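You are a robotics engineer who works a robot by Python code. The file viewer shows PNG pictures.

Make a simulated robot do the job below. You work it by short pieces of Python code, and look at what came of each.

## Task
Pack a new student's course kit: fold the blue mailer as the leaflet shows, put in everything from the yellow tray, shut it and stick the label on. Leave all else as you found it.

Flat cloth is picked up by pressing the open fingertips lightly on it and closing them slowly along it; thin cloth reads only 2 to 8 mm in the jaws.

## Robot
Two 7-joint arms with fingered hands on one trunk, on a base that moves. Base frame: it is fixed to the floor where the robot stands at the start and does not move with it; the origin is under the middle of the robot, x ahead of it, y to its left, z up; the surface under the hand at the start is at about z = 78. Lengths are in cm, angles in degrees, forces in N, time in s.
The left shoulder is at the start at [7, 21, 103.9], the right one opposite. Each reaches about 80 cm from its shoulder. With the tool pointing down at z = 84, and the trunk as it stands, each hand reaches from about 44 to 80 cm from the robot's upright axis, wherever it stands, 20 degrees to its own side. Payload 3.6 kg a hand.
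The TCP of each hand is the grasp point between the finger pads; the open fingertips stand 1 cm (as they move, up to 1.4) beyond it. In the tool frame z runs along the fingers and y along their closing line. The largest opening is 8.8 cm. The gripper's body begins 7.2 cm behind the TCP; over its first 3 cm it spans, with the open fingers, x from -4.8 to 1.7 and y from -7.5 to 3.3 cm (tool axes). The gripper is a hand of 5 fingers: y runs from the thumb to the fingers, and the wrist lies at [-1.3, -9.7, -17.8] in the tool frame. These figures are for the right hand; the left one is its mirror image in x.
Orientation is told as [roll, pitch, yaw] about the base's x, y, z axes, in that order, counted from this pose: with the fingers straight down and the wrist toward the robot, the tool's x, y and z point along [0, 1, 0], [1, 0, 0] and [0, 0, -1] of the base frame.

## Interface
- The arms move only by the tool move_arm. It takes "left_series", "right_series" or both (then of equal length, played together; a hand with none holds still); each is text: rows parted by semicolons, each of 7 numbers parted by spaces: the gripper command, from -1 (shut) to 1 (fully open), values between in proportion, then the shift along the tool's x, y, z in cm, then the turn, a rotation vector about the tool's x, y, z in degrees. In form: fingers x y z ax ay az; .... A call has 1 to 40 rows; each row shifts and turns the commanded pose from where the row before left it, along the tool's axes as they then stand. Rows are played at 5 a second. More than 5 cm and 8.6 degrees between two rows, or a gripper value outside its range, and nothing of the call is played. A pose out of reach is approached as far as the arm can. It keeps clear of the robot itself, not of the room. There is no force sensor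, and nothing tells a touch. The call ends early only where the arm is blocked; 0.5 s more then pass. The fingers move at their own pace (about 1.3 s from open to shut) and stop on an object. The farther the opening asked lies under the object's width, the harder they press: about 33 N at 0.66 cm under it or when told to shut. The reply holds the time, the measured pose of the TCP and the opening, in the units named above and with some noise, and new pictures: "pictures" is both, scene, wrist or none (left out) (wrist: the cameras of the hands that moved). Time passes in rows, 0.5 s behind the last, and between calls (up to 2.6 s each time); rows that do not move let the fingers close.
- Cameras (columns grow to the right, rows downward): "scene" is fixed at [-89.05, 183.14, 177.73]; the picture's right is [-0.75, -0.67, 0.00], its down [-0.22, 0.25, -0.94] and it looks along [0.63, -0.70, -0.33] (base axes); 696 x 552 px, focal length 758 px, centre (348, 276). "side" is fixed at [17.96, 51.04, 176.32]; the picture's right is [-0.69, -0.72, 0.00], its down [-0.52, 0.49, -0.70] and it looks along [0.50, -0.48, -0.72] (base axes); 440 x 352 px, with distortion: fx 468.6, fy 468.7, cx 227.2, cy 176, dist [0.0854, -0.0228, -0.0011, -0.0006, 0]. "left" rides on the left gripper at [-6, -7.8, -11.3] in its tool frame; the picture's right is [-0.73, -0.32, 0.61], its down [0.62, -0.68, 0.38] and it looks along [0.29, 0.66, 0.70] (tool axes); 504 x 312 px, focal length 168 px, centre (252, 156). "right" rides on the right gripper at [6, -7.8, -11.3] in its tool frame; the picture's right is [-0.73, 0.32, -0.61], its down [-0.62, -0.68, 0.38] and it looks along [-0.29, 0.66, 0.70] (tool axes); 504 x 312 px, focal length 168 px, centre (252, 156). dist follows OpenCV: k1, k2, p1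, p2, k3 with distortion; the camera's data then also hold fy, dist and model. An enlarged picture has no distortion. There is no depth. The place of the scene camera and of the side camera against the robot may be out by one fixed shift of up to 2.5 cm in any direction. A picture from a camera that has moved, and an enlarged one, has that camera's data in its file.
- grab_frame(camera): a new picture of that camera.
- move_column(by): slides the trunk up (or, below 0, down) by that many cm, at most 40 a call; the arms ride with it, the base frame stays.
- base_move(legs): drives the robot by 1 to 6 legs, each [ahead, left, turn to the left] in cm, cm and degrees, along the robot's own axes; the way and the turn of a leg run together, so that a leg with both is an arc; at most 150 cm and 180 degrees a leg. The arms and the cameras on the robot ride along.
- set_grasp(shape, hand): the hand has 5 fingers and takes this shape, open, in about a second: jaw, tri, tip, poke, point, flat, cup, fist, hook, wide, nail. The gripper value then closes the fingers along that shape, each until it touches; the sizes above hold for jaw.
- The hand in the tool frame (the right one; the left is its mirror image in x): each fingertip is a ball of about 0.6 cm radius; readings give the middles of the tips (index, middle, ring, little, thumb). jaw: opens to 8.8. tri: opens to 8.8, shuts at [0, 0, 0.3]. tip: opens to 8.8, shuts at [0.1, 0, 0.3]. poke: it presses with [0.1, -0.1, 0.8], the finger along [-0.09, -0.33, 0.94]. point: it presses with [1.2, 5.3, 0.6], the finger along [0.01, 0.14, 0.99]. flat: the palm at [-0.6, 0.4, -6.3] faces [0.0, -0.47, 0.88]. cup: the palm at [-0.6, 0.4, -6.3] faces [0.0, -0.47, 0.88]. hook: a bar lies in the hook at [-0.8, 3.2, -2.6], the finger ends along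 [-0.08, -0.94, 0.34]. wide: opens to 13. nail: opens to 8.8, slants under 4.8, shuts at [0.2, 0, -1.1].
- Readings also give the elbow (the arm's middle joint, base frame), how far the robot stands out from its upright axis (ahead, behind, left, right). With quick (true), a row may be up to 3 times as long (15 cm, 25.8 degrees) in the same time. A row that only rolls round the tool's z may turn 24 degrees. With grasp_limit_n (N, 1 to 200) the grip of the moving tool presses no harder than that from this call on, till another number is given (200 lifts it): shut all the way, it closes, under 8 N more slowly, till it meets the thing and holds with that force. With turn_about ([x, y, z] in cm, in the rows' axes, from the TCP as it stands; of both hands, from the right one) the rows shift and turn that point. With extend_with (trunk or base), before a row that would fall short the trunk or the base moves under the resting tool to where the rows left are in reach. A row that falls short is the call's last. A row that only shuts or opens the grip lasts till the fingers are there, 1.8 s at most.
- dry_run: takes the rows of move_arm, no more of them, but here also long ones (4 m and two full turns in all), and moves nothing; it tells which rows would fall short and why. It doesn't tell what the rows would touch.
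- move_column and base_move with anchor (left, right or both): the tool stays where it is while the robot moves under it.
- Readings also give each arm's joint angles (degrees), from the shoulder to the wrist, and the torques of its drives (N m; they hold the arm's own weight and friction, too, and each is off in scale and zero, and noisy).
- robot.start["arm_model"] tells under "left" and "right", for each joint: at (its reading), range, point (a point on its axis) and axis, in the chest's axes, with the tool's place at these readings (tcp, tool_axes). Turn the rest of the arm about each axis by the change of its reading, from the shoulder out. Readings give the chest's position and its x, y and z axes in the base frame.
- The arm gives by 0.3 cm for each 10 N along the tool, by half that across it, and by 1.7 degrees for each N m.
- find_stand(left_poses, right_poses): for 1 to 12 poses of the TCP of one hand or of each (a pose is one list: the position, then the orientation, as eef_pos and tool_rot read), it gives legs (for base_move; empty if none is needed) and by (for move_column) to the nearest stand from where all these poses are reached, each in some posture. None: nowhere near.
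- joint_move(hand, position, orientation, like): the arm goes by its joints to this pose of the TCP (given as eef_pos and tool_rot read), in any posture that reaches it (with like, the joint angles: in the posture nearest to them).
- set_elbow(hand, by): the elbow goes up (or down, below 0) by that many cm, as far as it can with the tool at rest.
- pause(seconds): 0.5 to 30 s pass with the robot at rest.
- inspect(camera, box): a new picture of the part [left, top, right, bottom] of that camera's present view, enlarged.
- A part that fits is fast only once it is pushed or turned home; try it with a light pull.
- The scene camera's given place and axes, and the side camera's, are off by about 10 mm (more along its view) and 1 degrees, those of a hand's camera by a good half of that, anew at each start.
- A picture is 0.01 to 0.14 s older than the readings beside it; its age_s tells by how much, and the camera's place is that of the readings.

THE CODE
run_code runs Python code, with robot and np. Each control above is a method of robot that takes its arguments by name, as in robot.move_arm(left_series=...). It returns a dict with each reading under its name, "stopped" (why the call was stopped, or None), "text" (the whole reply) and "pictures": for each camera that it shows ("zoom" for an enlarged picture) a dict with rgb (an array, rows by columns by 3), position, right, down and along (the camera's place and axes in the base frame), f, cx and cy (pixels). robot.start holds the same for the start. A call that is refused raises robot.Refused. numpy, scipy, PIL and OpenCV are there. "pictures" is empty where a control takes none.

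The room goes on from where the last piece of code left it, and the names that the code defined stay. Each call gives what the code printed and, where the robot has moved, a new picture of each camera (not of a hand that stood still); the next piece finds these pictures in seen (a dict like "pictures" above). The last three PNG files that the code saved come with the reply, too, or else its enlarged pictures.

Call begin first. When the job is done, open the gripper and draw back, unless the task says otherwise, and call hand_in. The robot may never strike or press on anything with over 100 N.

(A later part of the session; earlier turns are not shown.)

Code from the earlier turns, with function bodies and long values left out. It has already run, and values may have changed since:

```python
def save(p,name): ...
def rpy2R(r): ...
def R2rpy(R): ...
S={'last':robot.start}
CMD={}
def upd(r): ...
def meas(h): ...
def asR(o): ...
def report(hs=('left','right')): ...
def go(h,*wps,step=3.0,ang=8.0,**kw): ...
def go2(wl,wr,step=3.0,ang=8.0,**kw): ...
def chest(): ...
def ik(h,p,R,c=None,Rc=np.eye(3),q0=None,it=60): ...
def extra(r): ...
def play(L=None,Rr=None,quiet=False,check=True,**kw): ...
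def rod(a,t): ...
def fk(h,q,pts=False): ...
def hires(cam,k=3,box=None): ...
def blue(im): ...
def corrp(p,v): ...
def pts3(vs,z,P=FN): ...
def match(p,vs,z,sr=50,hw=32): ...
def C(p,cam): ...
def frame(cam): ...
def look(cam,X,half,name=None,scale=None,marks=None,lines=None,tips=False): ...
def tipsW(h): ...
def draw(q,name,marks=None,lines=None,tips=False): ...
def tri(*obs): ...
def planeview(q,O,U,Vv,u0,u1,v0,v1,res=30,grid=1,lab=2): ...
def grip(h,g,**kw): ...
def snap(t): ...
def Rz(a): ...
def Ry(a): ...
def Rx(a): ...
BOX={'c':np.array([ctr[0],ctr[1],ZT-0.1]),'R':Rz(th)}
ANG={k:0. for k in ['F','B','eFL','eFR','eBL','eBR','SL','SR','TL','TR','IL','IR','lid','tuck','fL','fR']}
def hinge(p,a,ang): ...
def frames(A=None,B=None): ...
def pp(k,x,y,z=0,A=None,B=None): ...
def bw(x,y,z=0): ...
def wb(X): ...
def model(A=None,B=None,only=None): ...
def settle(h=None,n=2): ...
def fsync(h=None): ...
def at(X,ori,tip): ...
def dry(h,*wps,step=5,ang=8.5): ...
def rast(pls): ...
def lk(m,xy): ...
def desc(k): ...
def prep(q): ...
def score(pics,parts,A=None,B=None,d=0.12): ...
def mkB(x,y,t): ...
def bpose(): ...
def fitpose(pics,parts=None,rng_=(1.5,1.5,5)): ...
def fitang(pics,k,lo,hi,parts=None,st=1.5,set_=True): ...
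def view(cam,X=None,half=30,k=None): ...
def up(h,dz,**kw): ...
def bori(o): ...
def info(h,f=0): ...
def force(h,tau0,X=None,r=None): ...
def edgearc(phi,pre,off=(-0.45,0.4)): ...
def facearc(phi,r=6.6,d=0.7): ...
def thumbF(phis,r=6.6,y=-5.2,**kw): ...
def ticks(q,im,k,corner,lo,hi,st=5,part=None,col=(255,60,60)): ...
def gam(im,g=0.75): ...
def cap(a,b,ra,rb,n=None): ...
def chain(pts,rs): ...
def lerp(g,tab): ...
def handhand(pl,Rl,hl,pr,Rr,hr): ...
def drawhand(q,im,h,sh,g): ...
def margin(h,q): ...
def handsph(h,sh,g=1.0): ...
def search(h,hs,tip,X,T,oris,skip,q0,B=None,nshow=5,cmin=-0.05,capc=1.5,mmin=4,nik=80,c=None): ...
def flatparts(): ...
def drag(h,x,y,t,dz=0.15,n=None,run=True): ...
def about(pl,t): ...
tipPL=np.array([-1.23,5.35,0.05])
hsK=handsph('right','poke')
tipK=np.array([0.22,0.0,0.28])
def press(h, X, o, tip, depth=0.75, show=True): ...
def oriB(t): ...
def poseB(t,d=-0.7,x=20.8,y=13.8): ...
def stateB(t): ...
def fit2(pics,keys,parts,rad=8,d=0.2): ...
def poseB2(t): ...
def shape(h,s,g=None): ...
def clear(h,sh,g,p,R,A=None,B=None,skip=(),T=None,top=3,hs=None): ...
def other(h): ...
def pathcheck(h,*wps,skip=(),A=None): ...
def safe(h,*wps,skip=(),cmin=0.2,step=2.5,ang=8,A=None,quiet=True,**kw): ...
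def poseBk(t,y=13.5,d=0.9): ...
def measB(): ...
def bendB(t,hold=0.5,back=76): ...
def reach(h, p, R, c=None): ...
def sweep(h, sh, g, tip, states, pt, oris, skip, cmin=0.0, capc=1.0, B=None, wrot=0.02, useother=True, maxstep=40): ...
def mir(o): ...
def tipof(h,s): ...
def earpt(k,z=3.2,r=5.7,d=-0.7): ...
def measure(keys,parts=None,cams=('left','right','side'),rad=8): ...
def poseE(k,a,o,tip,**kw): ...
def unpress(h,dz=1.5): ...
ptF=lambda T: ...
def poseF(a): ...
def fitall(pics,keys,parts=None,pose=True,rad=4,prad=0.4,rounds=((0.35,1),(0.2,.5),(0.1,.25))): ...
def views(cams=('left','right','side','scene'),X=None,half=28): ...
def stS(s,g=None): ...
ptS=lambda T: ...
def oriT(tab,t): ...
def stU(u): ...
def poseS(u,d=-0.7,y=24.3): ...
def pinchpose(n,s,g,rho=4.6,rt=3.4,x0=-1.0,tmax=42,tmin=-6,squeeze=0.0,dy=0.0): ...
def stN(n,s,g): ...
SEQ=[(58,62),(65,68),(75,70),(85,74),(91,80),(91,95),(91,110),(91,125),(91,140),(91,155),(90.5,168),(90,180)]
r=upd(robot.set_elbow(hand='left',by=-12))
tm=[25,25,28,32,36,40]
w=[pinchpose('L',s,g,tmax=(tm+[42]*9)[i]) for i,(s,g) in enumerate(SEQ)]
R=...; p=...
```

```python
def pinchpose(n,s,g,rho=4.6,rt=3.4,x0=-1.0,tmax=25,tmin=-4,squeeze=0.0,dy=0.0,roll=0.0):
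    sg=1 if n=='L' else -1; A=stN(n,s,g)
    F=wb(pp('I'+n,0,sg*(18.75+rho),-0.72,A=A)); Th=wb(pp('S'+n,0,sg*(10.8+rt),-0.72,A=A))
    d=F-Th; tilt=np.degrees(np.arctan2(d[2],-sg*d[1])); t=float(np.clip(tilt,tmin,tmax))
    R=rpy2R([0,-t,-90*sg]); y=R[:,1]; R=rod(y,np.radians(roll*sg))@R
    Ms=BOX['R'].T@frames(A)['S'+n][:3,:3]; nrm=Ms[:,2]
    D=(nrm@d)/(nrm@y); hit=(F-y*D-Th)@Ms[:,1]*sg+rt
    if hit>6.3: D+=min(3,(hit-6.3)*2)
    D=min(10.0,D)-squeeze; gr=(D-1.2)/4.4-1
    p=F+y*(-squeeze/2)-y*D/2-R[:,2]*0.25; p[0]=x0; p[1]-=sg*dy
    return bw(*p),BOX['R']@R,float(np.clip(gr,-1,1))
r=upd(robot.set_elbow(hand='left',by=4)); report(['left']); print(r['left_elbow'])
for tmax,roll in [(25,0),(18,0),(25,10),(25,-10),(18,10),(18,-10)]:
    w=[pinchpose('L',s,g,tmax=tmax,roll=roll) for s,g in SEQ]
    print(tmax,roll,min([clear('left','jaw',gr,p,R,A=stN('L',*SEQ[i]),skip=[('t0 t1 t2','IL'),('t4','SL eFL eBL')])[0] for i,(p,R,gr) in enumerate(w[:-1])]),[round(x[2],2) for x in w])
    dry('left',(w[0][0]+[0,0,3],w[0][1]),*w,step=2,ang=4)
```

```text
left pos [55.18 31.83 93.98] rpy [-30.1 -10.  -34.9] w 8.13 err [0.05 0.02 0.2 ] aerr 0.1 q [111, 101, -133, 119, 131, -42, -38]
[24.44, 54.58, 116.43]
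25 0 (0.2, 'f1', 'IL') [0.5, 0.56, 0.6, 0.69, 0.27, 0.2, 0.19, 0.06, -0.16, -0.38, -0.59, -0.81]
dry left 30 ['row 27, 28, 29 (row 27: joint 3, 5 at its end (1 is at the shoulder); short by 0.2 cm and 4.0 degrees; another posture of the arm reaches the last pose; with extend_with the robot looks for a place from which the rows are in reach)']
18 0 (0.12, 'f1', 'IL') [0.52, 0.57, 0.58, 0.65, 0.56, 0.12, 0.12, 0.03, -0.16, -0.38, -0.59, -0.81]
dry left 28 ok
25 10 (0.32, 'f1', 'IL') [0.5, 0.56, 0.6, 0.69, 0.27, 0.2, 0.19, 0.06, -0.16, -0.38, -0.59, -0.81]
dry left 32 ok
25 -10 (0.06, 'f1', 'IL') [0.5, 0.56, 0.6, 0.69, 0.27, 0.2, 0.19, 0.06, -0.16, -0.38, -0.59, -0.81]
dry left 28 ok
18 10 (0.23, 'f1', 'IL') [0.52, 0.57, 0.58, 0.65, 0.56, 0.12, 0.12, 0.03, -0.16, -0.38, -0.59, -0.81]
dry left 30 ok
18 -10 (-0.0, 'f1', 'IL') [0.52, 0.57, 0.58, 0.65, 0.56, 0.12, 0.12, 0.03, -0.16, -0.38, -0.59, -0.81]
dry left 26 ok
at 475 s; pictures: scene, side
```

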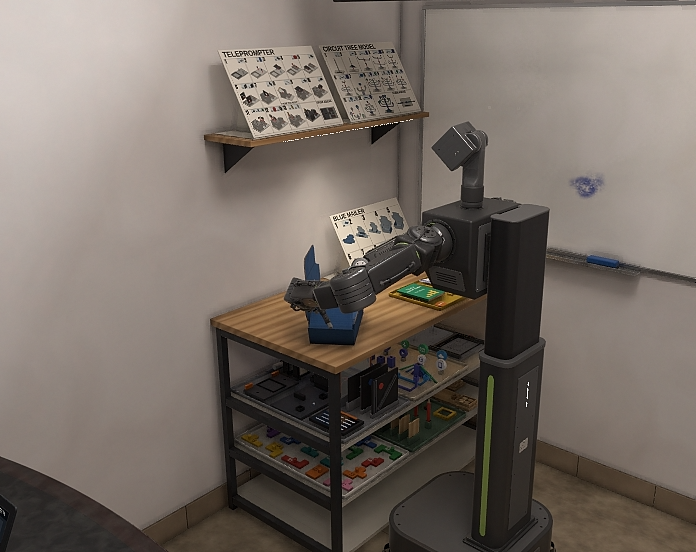

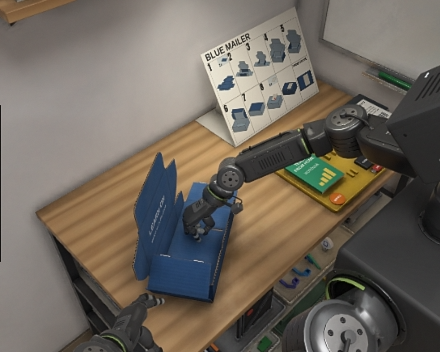

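```python
def pinchseq(n,seq,**kw):
    out=[]
    for s,g in seq:
        p,R,gr=pinchpose(n,s,g,**kw)
        if g<=80:
            g2=1.0 if g<=74 else 0.8; p=p-R[:,1]*(g2-gr)*4.4/2; gr=g2
        out.append((p,R,gr))
    return out
w=pinchseq('L',SEQ,tmax=23,roll=8)
print([clear('left','jaw',gr,p,R,A=stN('L',*SEQ[i]),skip=[('t0 t1 t2','IL'),('t4','SL eFL eBL')])[0] for i,(p,R,gr) in enumerate(w)])
if dry('left',(w[0][0]+[0,0,3],w[0][1]),*w,step=2,ang=4):
    safe('left',(w[0][0]+[0,0,3],w[0][1]),w[0],cmin=0.1)
    go('left',*w[1:10],step=0.6,ang=3,quiet=True); upd(robot.pause(seconds=0.5)); report(['left']); print(wb(tipsW('left')))
    ANG.update(stN('L',90,153)); qs=views(('left','right','side')); fitall(qs,['SL','TL','IL'],rad=4,pose=False)
    q=look('right',bw(0,9,2),9); q2=look('left',bw(-3,9,4),7); save(np.vstack([gam(draw(q,None,lines=model(only=['SL','TL','IL','floor']))),gam(q2['rgb'])]),'a.png')
```

```text
[(0.4, 'f1', 'IL'), (0.56, 'f1', 'IL'), (0.68, 'f1', 'IL'), (0.69, 'f0', 'IL'), (0.64, 'f0', 'IL'), (0.57, 'f4', 'SL'), (0.58, 'f4', 'SL'), (0.55, 'f0', 'IL'), (0.55, 'f4', 'SL'), (0.46, 'f4', 'SL'), (0.35, 'f4', 'SL'), (-0.48, 't2', 'eBL')]
dry left 30 ok
path left (1.54, 't0', 'IL', '18/18') other hand (17.3, 't1', 'palm')
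dry left 6 ok
left pos [64.5  17.96 82.24] rpy [  7.7  -2.1 -54.7] w 2.72 err [-0.03 -0.04  0.24] aerr 0.4 q [50, 59, -82, 117, 44, -39, 12]
[[-1.46  7.46  3.65]
 [ 0.03  7.46  3.9 ]
 [ 1.27  7.48  4.34]
 [ 2.36  7.43  5.63]
 [-0.98 11.58  3.62]]
pose [70.83 10.79 35.12] {'SL': 94.5, 'TL': 79.3, 'IL': 74.5}
at 488 s; pictures: scene, left, side, a.png
```

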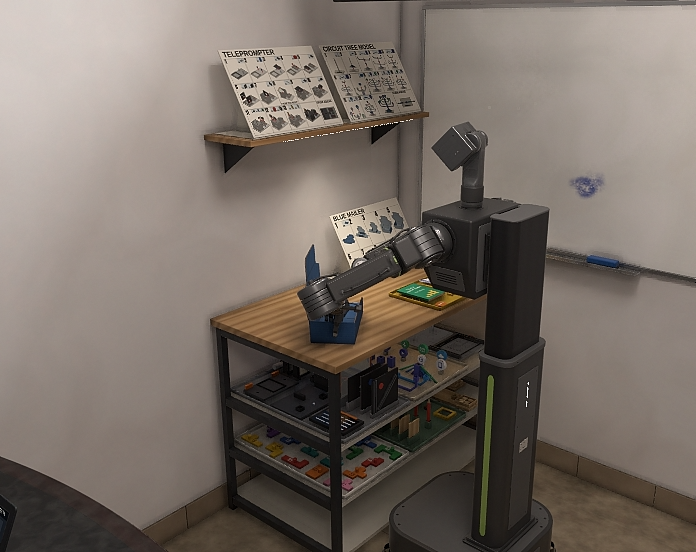

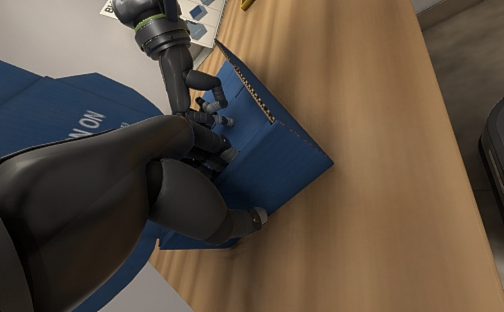

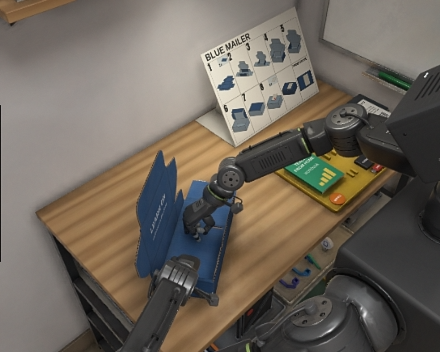

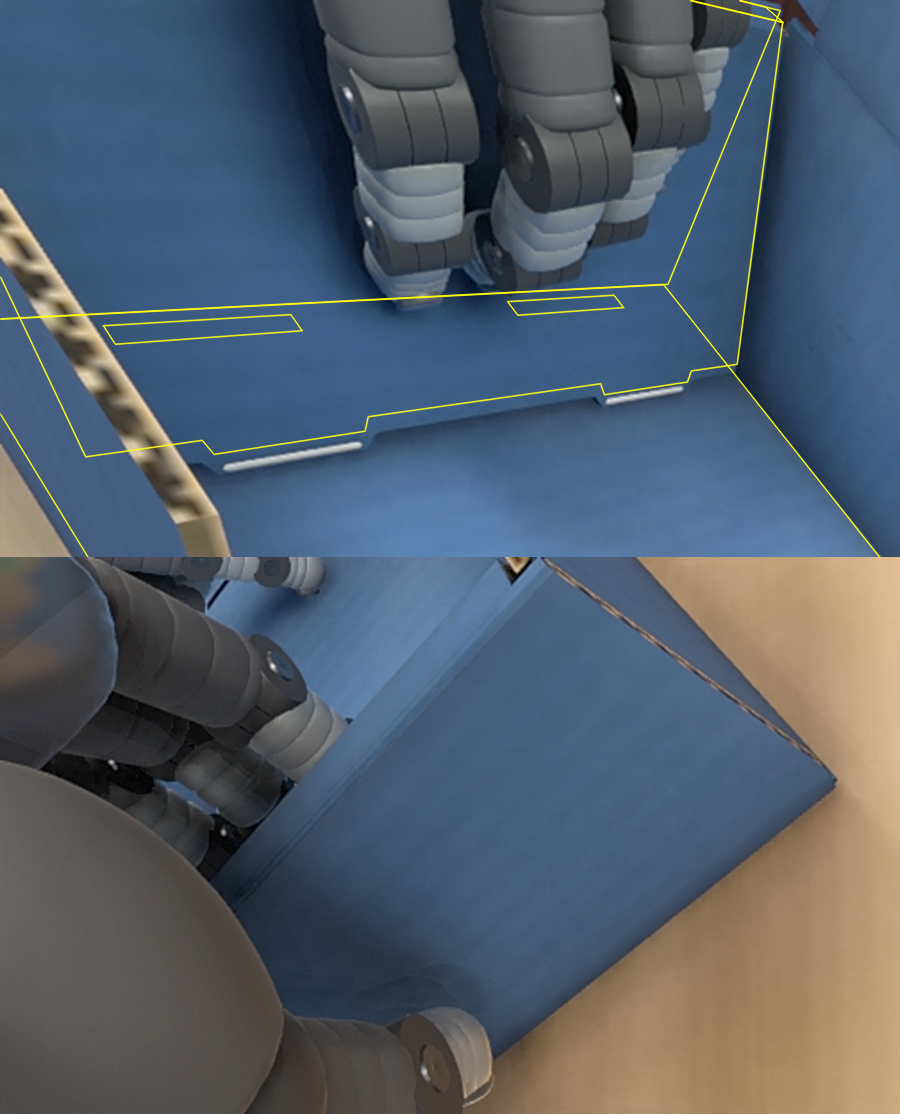

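```python
ANG.update(stN('L',90,155)); ims=[]
for g,sq in [(165,0),(172,0),(178,0),(180,0.2)]:
    go('left',pinchpose('L',90,g,tmax=23,roll=8,squeeze=sq),step=0.3,ang=2,quiet=True); upd(robot.pause(seconds=0.5))
    print(g,S['last']['left_gripper_width'],wb(tipsW('left'))[[0,1,2,4],1],S['last']['left_joint torques'])
    q=look('right',bw(0,10,1),7.5,scale=1.4); ims.append(gam(draw(q,None,lines=model(only=['floor']))))
save(np.vstack([np.hstack(ims[:2]),np.hstack(ims[2:])]),'a.png')
```

```text
165 2.21 [ 7.75  7.78  7.91 10.86] [5.35, 5.61, 0.79, -0.78, 0.65, -1.6, -0.04]
172 1.96 [ 7.84  7.8   7.96 10.59] [2.89, 7.33, -1.4, -1.94, 0.63, -2.59, -0.01]
178 1.91 [ 8.    7.92  8.17 10.69] [2.43, 9.01, -2.31, -2.84, 0.78, -3.0, 0.08]
180 1.91 [ 7.93  7.93  8.18 10.71] [2.02, 10.29, -2.59, -3.0, 0.79, -3.29, 0.02]
at 494 s; pictures: scene, left, side, a.png
```

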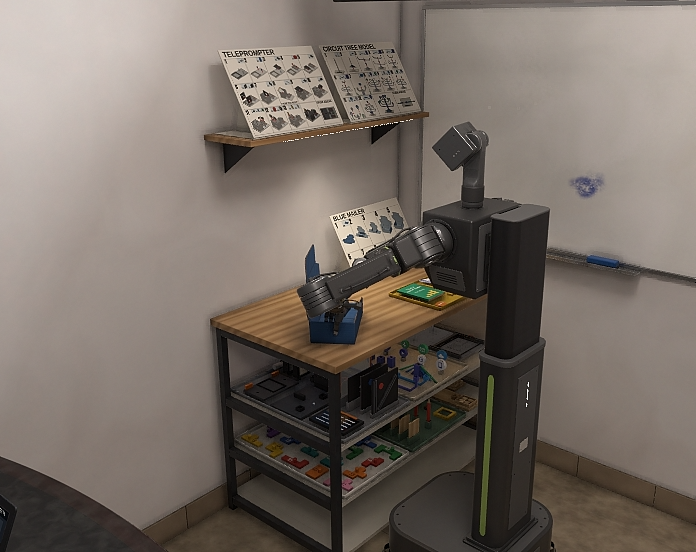

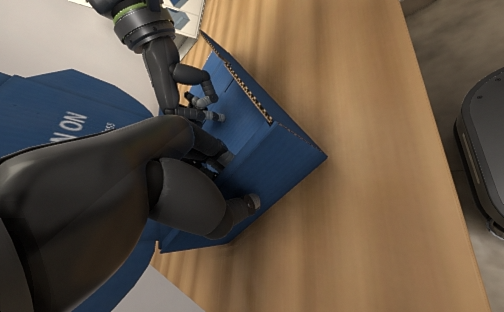

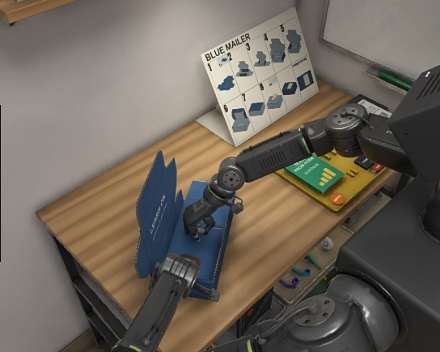

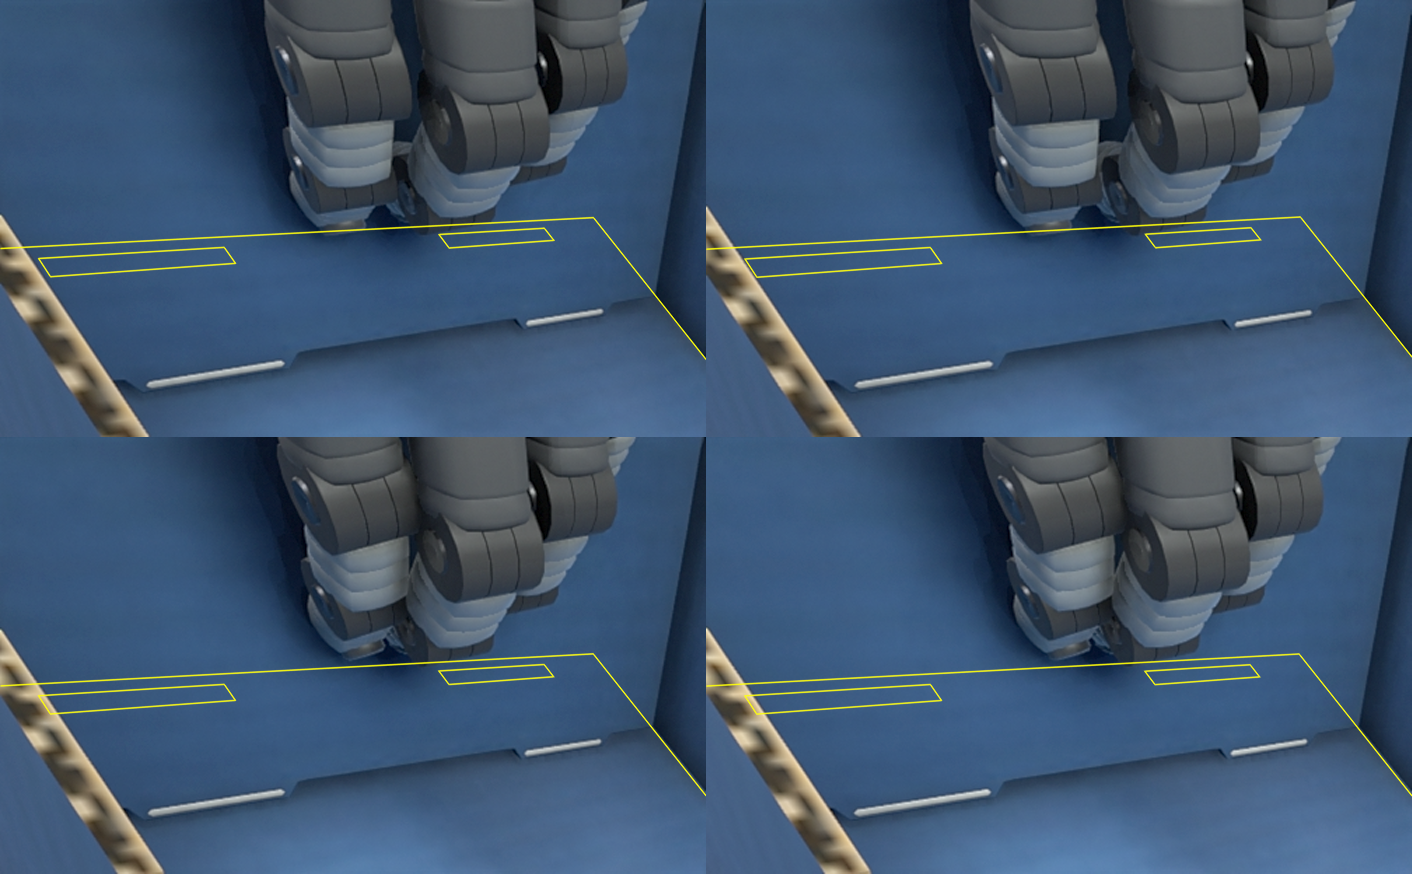

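```python
report(['left'])
q=look('left',bw(-7,10,5),5); a=gam(draw(q,None,lines=model(only=['SL','F'])))
q=look('right',bw(-3.8,8,0.3),2.5); b=gam(q['rgb'])
save(np.vstack([a,b]),'a.png')
look('side',bw(-2,8,4),11,'b',lines=model(only=['F','B','floor'])); look('scene',bw(0,10,4),11,'c',lines=model(only=['F','B','floor']));
```

```text
left pos [64.25 18.13 82.04] rpy [  8.2   2.9 -55.6] w 1.91 err [ 0.27 -0.66  0.7 ] aerr 1.3 q [53, 57, -83, 116, 47, -44, 10]
at 494 s; pictures: a.png, b.png, c.png
```

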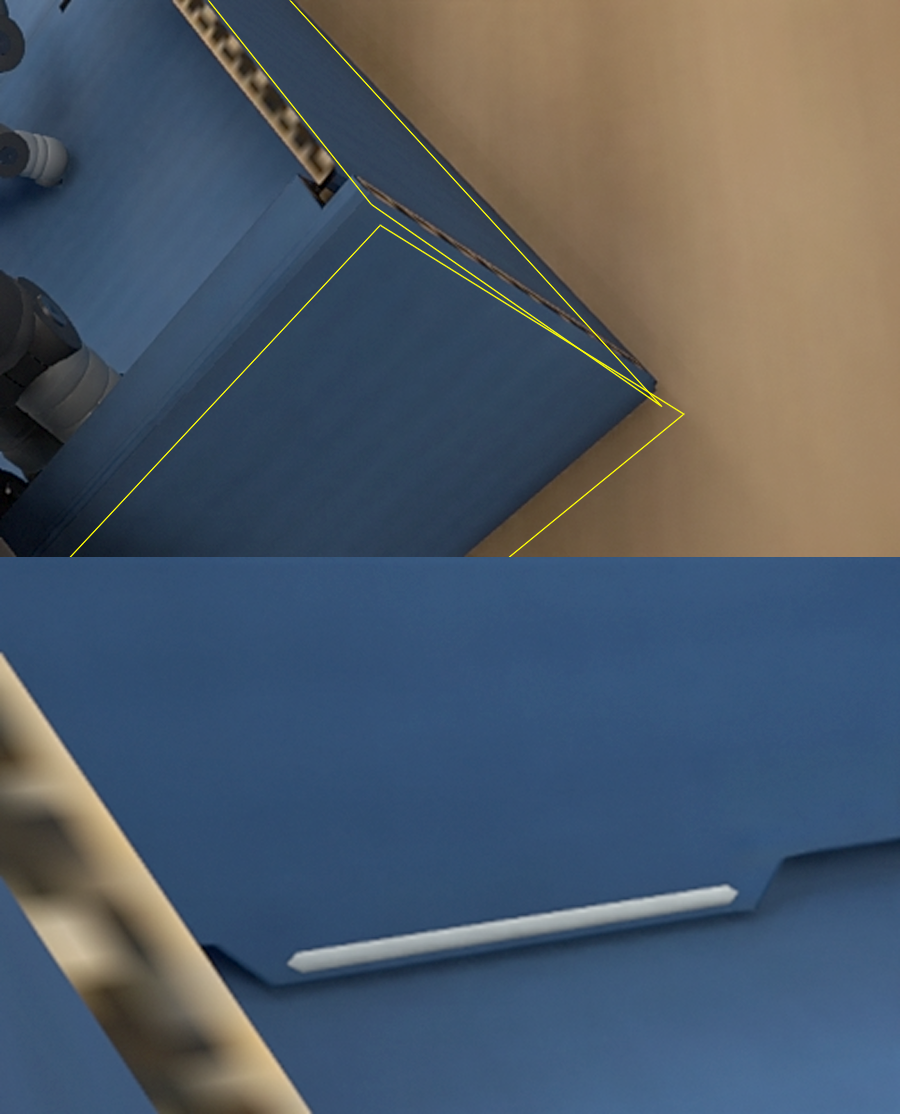

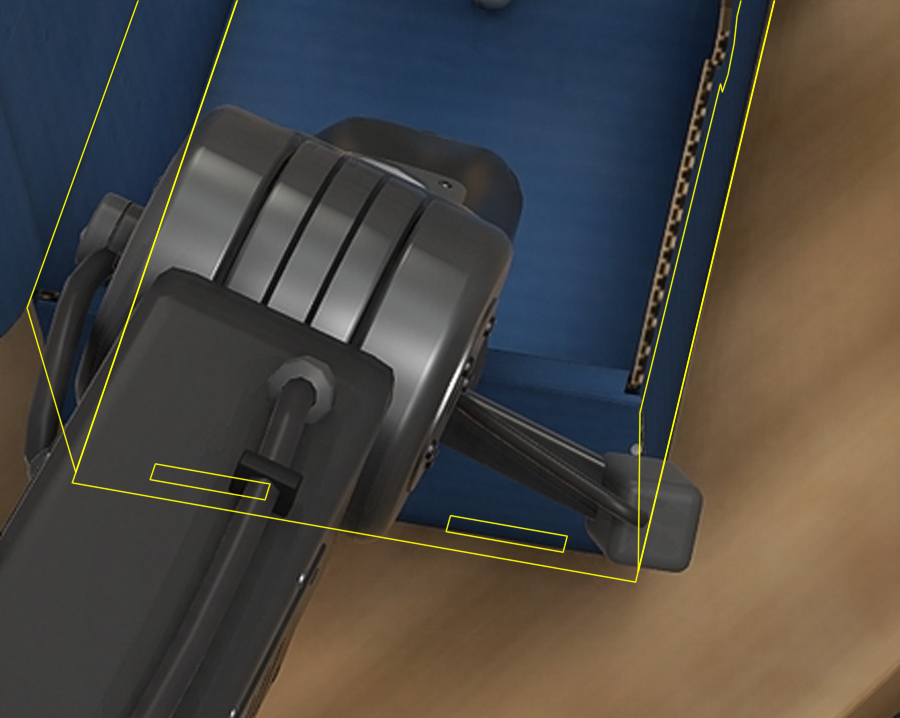

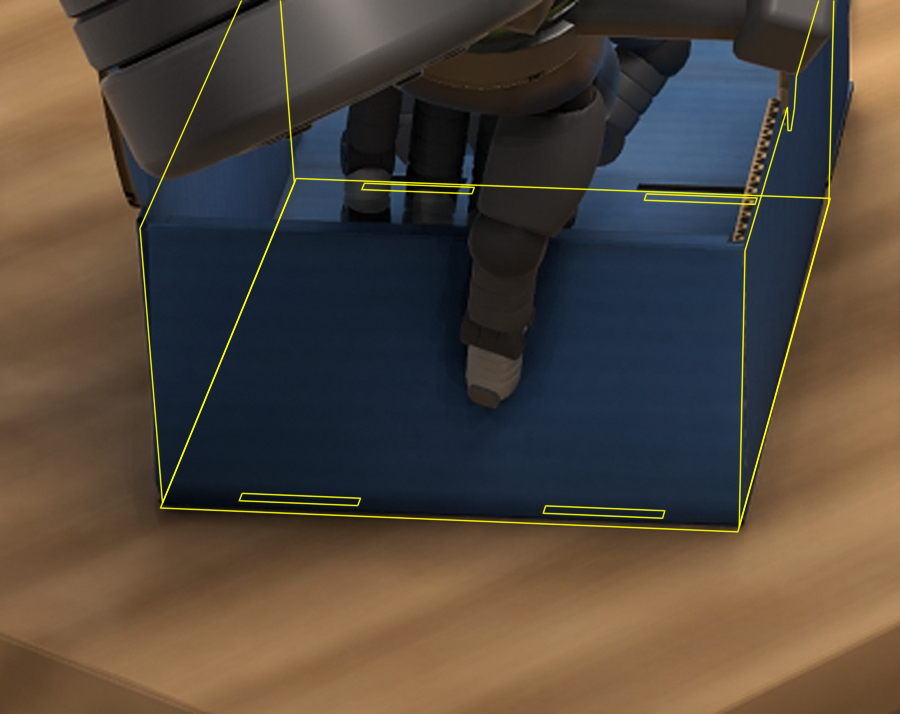

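```python
p,R=meas('left'); go('left',(p+[0,0,0.05],R),step=0.25,ang=1,quiet=True); upd(robot.pause(seconds=0.5)); report(['left']); print(S['last']['left_joint torques'])
BOX.update(mkB(*(bpose()+[0.37,-0.53,0])))
qs=views(); fitall(qs,[],parts=['floor','SR','TR','IR','F','eFR','B','eBR'])
print(wb(tipsW('left')))
q=look('right',bw(0,9,1),7.5,'a',lines=model(only=['floor']))
```

```text
left pos [64.21 18.36 82.09] rpy [  8.1   2.9 -55.6] w 1.05 err [-0.04  0.23  0.  ] aerr 0.1 q [53, 57, -82, 117, 47, -45, 10]
[10.07, 0.34, 5.22, 1.52, 0.38, 1.12, 0.12]
pose [71.32 10.21 36.26] {}
[[-1.18  9.74  3.44]
 [ 0.01  9.73  3.75]
 [ 1.32  9.63  4.24]
 [ 2.52  9.62  5.26]
 [-0.92 11.42  3.85]]
at 496 s; pictures: scene, left, side, a.png
```

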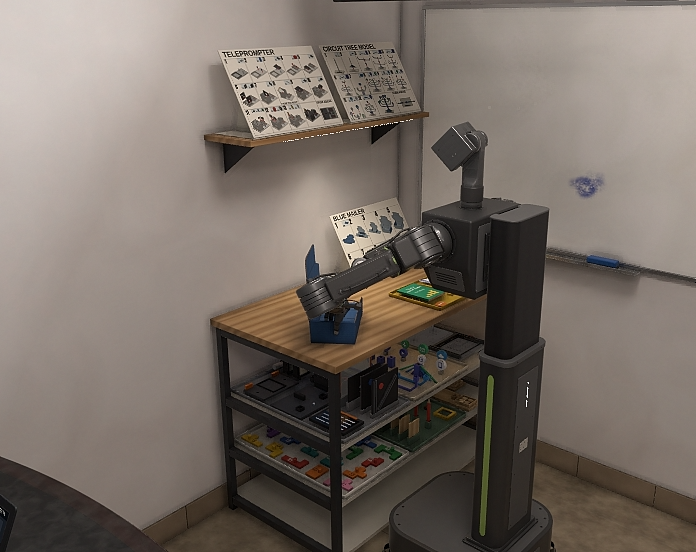

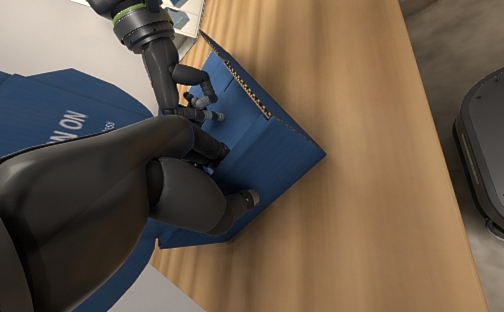

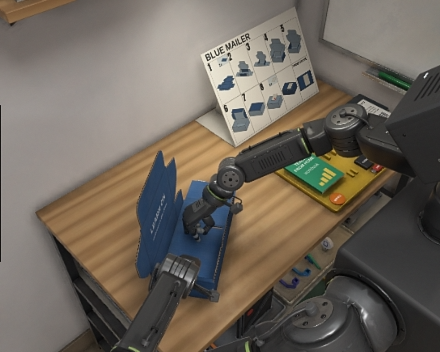

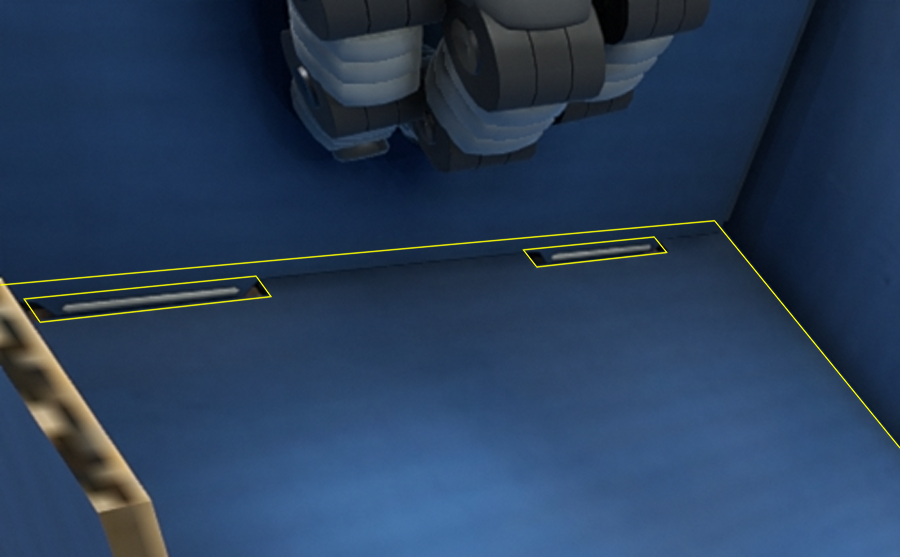

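```python
ANG.update({'SL':90,'TL':90,'IL':90,'eFL':90,'eBL':90})
go('left',(None,None,-0.1,6),quiet=True); upd(robot.pause(seconds=1.0))
q=look('right',bw(0,9,1),7.5); a=gam(draw(q,None,lines=model(only=['floor'])))
up('left',8,step=1.5); upd(robot.pause(seconds=2.0))
qs=views(); fitall(qs,['F','B','lid','fL','SL'],rad=3)
q=look('right',bw(0,9,2),9); b=gam(q['rgb']); save(np.vstack([a,b]),'a.png')
```

```text
pose [71.35 10.18 36.25] {'F': 89.1, 'B': 93.3, 'lid': -8.3, 'fL': 1.3, 'SL': 89.4}
at 503 s; pictures: scene, left, side, a.png
```

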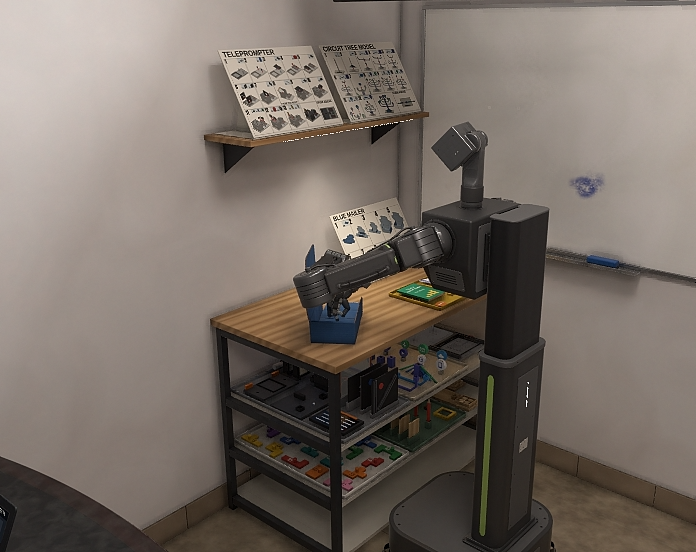

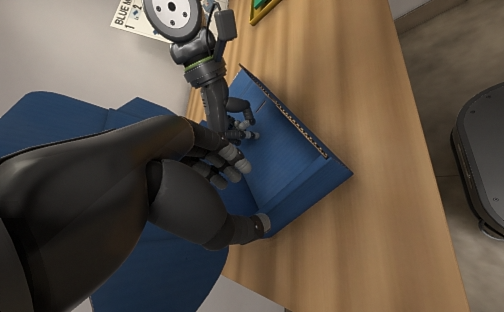

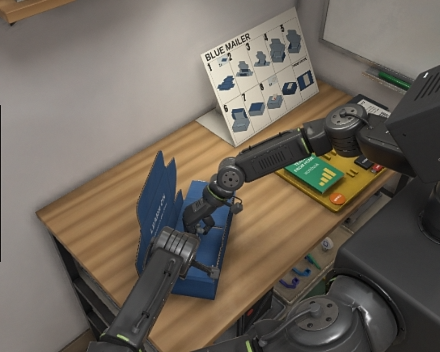

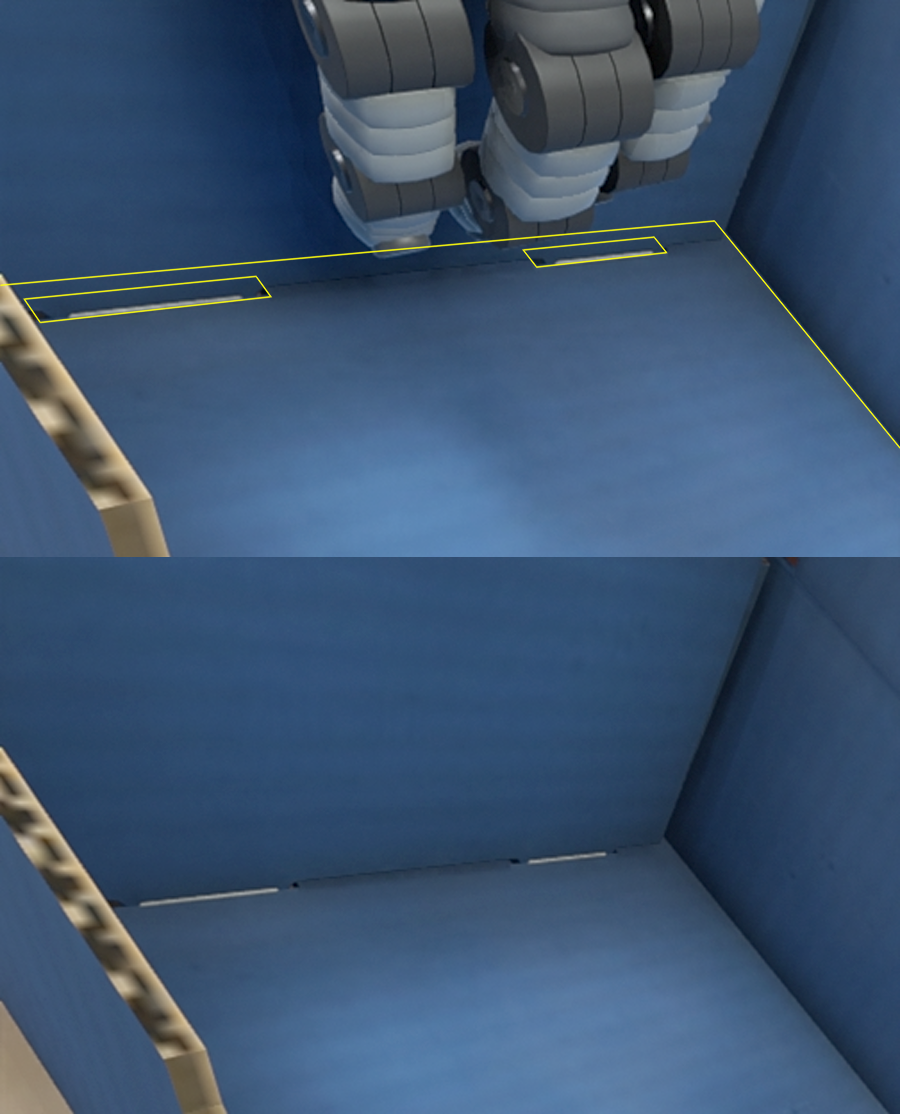

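```python
ANG.update({'B':89,'lid':-3,'fL':3,'F':89})
tipKL=tipof('left','poke'); SKF=[('t0 f0','floor table SR')]
safe('left',(CMD['left'][0]+BOX['R']@[-1,0,4],None)); shape('left','poke')
unpress('right',2)
v0=bpose(); v1=np.array([67.8,5,-35.])
def two(s,z,v0=v0,v1=v1,aL=(-0.5,4),aR=(-0.5,-14),yL=(-30,-60),yR=(50,10)):
    B=mkB(*(v0+(v1-v0)*s)); 
    return at(B['c']+B['R']@[*aL,z],[0,0,yL[0]+s*(yL[1]-yL[0])],tipKL),at(B['c']+B['R']@[*aR,z],[0,0,yR[0]+s*(yR[1]-yR[0])],tipK),B
hsKL=handsph('left','poke')
for s in [0,.25,.5,.75,1]:
    l,r_,B=two(s,0.7); print(s,clear('left','poke',1,*l,B=B,skip=SKF,top=2),clear('right','poke',1,*r_,B=B,skip=SKF,top=2),handhand(*l,hsKL,*r_,hsK))
l,r_,B=two(0,2)
safe('right',r_,skip=SKF)
safe('left',(l[0]+[0,0,9],l[1]),l,skip=SKF)
print(dry('left',*[two(s,.5)[0] for s in [0,.5,1]]),dry('right',*[two(s,.5)[1] for s in [0,.5,1]]))
```

```text
path left (4.42, 't0', 'TL', '1/6') other hand (11.4, 'f1', 'palm')
dry left 1 ok
0 [(1.93, 'palm', 'TL'), (2.02, 'palm', 'IL')] [(2.5, 'f4', 'SR'), (2.7, 'f4', 'table')] (12.6, 'palm', 'palm')
0.25 [(1.9, 'palm', 'TL'), (1.98, 'palm', 'IL')] [(2.5, 'f4', 'SR'), (2.7, 'f4', 'table')] (12.4, 'palm', 'palm')
0.5 [(1.87, 'palm', 'TL'), (1.96, 'palm', 'IL')] [(2.5, 'f4', 'SR'), (2.7, 'f4', 'table')] (12.3, 'palm', 'palm')
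0.75 [(1.91, 'palm', 'TL'), (2.0, 'palm', 'IL')] [(2.5, 'f4', 'SR'), (2.7, 'f4', 'table')] (12.3, 'palm', 'palm')
1 [(1.97, 'palm', 'TL'), (2.03, 'palm', 'IL')] [(2.5, 'f4', 'SR'), (2.7, 'f4', 'table')] (12.5, 'palm', 'palm')
path right (2.72, 'palm', 'lid', '1/14') other hand (12.7, 'cam', 'f1')
dry right 2 ok
path left (2.57, 'palm', 'lid', '25/25') other hand (12.6, 'palm', 'palm')
dry left 6 ok
dry left 5 ok
dry right 7 ok
True True
at 512 s; pictures: scene, right, left, side
```

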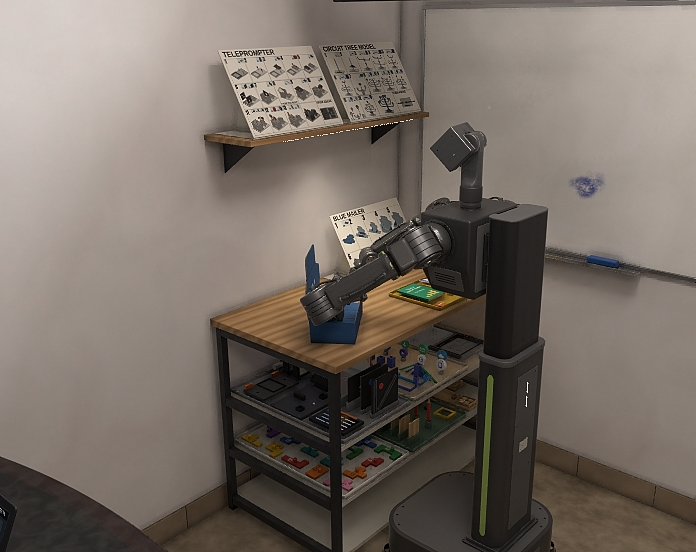

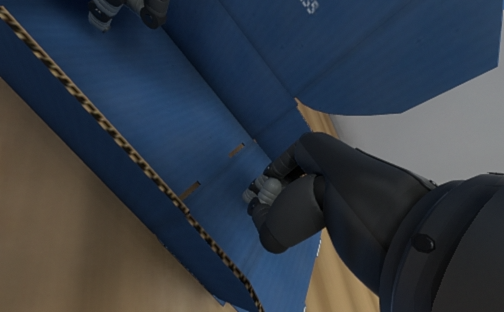

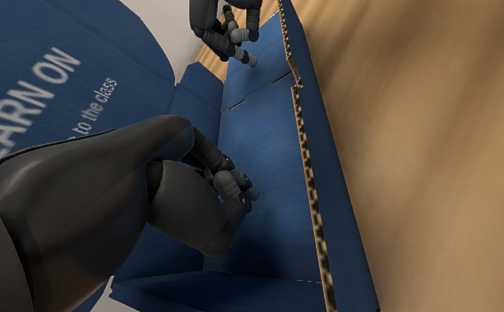

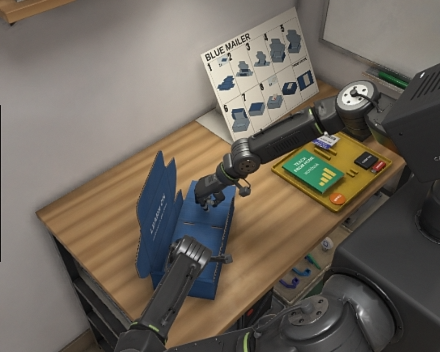

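```python
fsync()
l,r_,B=two(0,0.32); go2([l],[r_],step=0.5,quiet=True); upd(robot.pause(seconds=0.5)); info('left'); info('right')
def slide(s0,s1,z=0.32,**kw):
    ss=np.linspace(s0,s1,int(abs(s1-s0)*36)+2)[1:]; t=[two(s,z,**kw) for s in ss]
    go2([a[0] for a in t],[a[1] for a in t],step=5,ang=8,quiet=True); BOX.update(t[-1][2]); info('left'); info('right')
slide(0,0.33); print(bpose())
qs=views(); fitall(qs,[],prad=1.0,rounds=((0.8,2),(0.35,1),(0.2,.5),(0.1,.25))); draw(qs[2],'a.png',lines=model());
```

```text
left err [-0.19 -0.09  0.35] tip [-0.78  4.32  0.79] [-0.17, -0.28, 0.16] tau [9.62, 1.8, 3.21, 0.36, 0.22, 0.09, -0.06]
right err [-0.03  0.07  0.3 ] tip [ -0.5  -13.96   0.7 ] [0.19, -0.02, 0.2] tau [13.44, 0.83, 2.5, -1.38, -0.04, -0.32, -0.08]
left err [-0.14 -0.06  0.44] tip [-0.63  4.    0.75] [-0.19, -0.01, 0.29] tau [7.97, 2.06, 3.19, -1.02, 0.04, 0.0, 0.01]
right err [-0.01 -0.07  0.33] tip [ -0.71 -14.19   0.77] [0.18, -0.22, 0.16] tau [12.08, 0.75, 3.82, 0.52, 0.05, -0.01, 0.09]
[70.18  8.47 12.74]
pose [71.05  9.21 29.87] {}
at 518 s; pictures: scene, right, left, side, a.png
```

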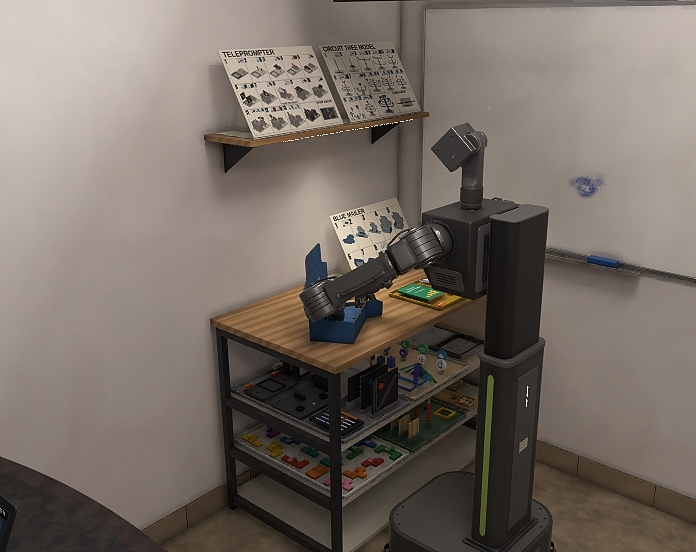

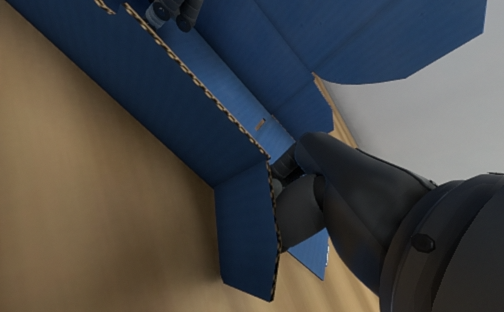

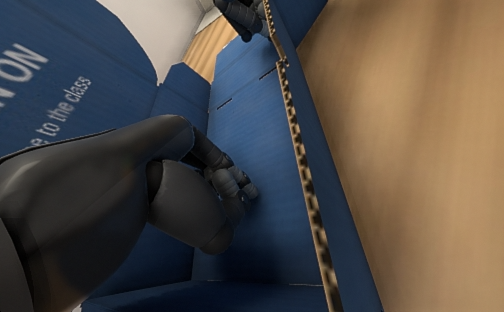

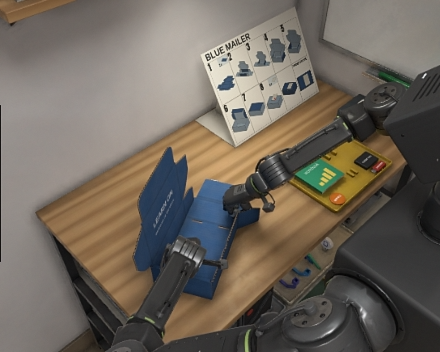

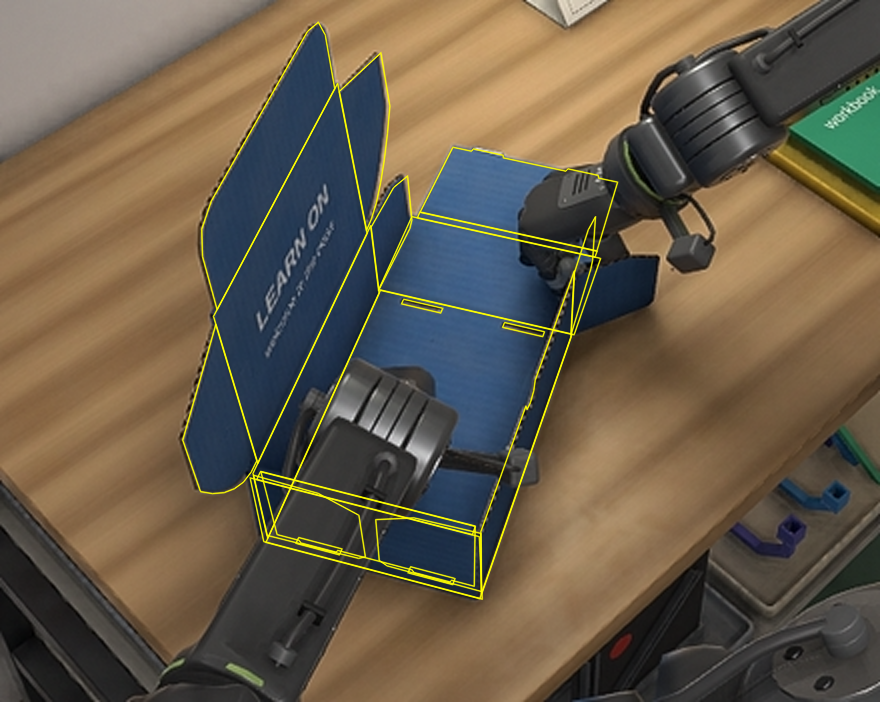

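```python
go2([(CMD['left'][0]+[0,0,1.5],None)],[(CMD['right'][0]+[0,0,1.5],None)],step=0.6,quiet=True)
go('right',(CMD['right'][0]+BOX['R']@[5,0,0],None),step=0.8,quiet=True)
ANG['eFR']=-15; qs=views(); fitall(qs,['eFR','F','B','lid'],rad=8); draw(qs[2],'a.png',lines=model()); print(wb(tipsW('left')[0]),wb(tipsW('right')[0]))
```

```text
pose [70.51  9.28 26.54] {'eFR': -23.2, 'F': 92.8, 'B': 86.3, 'lid': 1.0}
[-0.28  3.78  1.89] [  0.57 -13.51   1.98]
at 522 s; pictures: scene, right, left, side, a.png
```

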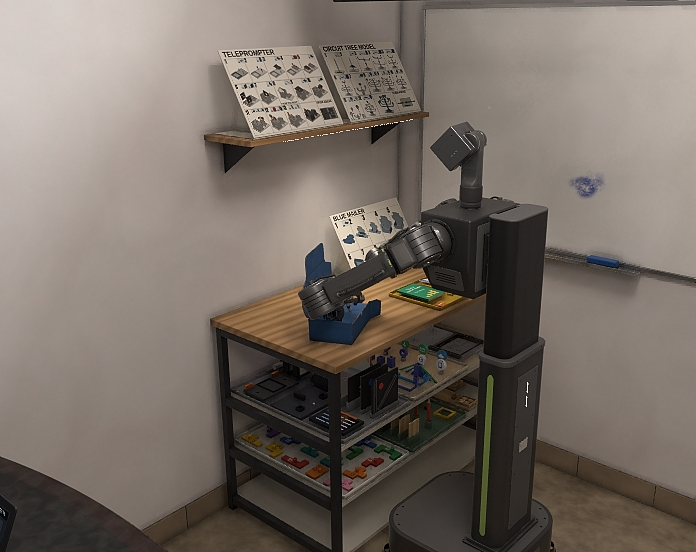

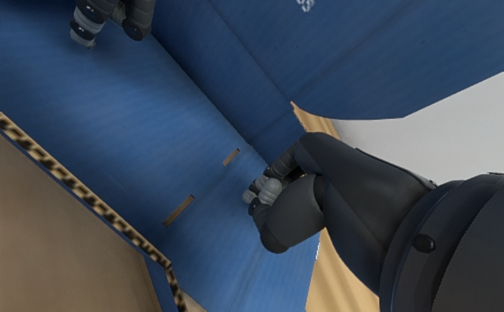

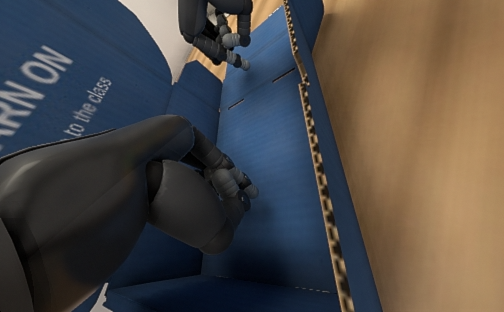

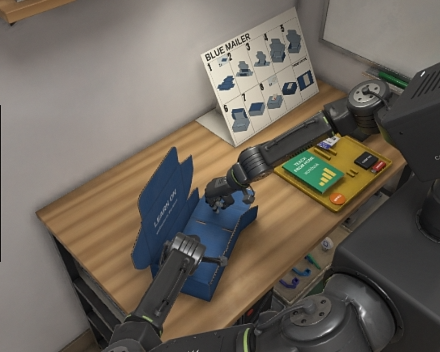

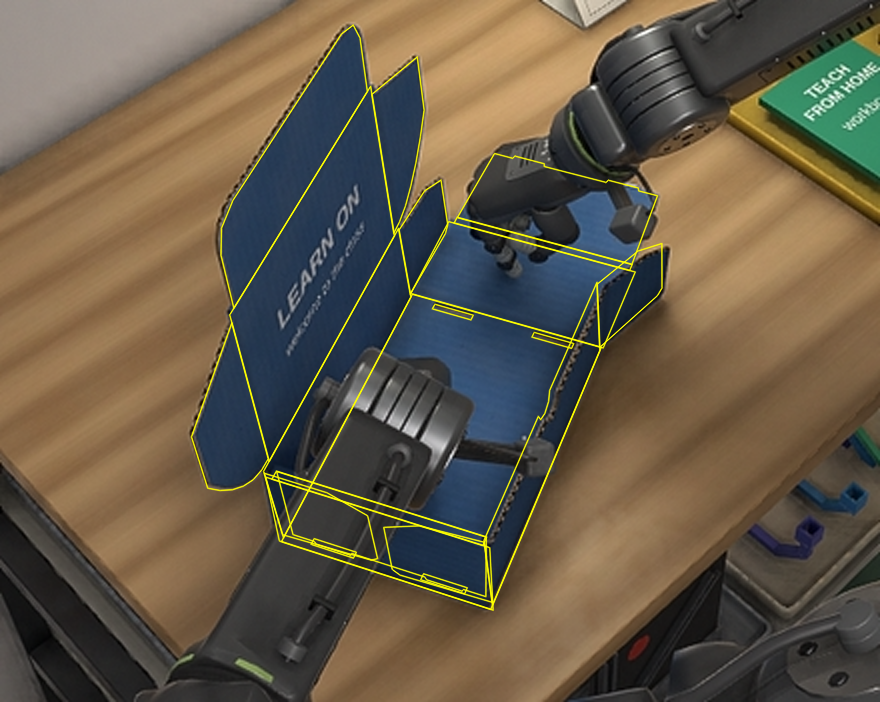

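```python
ANG.update({'F':89,'B':88,'lid':-1})
safe('left',(CMD['left'][0]+[0,0,10],None),skip=SKF); shape('left','jaw',-0.2)
oL=bori([0,0,-90]); pl=np.array([-1.5,10.5,5.0])
safe('left',(bw(*pl)+[0,0,6],oL),(bw(*pl),oL))
pr=np.array([-6.35,-8.5,6.2]); oR=rpy2R([0,0,55])
safe('right',at(bw(-2,-12,10),oR,tipK),at(bw(-5.6,-8.5,10),oR,tipK),at(bw(-5.6,-8.5,6.2),oR,tipK),skip=SKF)
fsync(); grip('left',-1,grasp_limit_n=8); upd(robot.pause(seconds=0.5)); print(S['last']['left_gripper_width'])
qs=views(('left','right','side')); fitall(qs,[])
v0=bpose(); pl=wb(CMD['left'][0])+[0,0,0.3]; y0=R2rpy(CMD['left'][1])[2]
def turn(s):
    B=mkB(*(v0+(v1-v0)*s)); return (B['c']+B['R']@pl,rpy2R([0,0,y0+s*(-100-y0)])),at(B['c']+B['R']@pr,[0,0,55-15*s],tipK),B
for s in [0,.5,1]:
    l,r_,B=turn(s); print(s,clear('left','jaw',-0.8,*l,B=B,skip=[('*','SL IL TL eFL eBL')],top=2),clear('right','poke',1,*r_,B=B,skip=[('t0','F')],top=2),handhand(*l,handsph('left','jaw',-0.8),*r_,hsK))
print(dry('left',*[turn(s)[0] for s in [0,.5,1]]),dry('right',*[turn(s)[1] for s in [0,.5,1]]))
```

```text
path left (2.37, 'palm', 'lid', '1/15') other hand (11.3, 'palm', 'cam')
dry left 2 ok
path left (1.3, 't0', 'TL', '16/20') other hand (11.7, 'f0', 'cam')
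dry left 5 ok
path right (0.83, 'f4', 'F', '27/27') other hand (12.7, 'f0', 'f1')
dry right 6 ok
0.39
pose [71.13  9.93 30.07] {}
0 [(4.01, 'wrist', 'fL'), (4.12, 'f0', 'F')] [(0.57, 'f0', 'F'), (1.5, 't0', 'eFR')] (13.1, 'palm', 'palm')
0.5 [(4.19, 't1', 'floor'), (4.39, 't1', 'table')] [(0.45, 'f0', 'F'), (1.5, 't0', 'eFR')] (12.5, 'palm', 'palm')
1 [(4.1, 'f4', 'F'), (4.19, 't1', 'floor')] [(0.28, 'f0', 'F'), (1.46, 'f4', 'eFR')] (12.5, 'palm', 'f1')
dry left 7 ok
dry right 5 ok
True True
at 533 s; pictures: scene, right, left, side, 921_zoom.png
```

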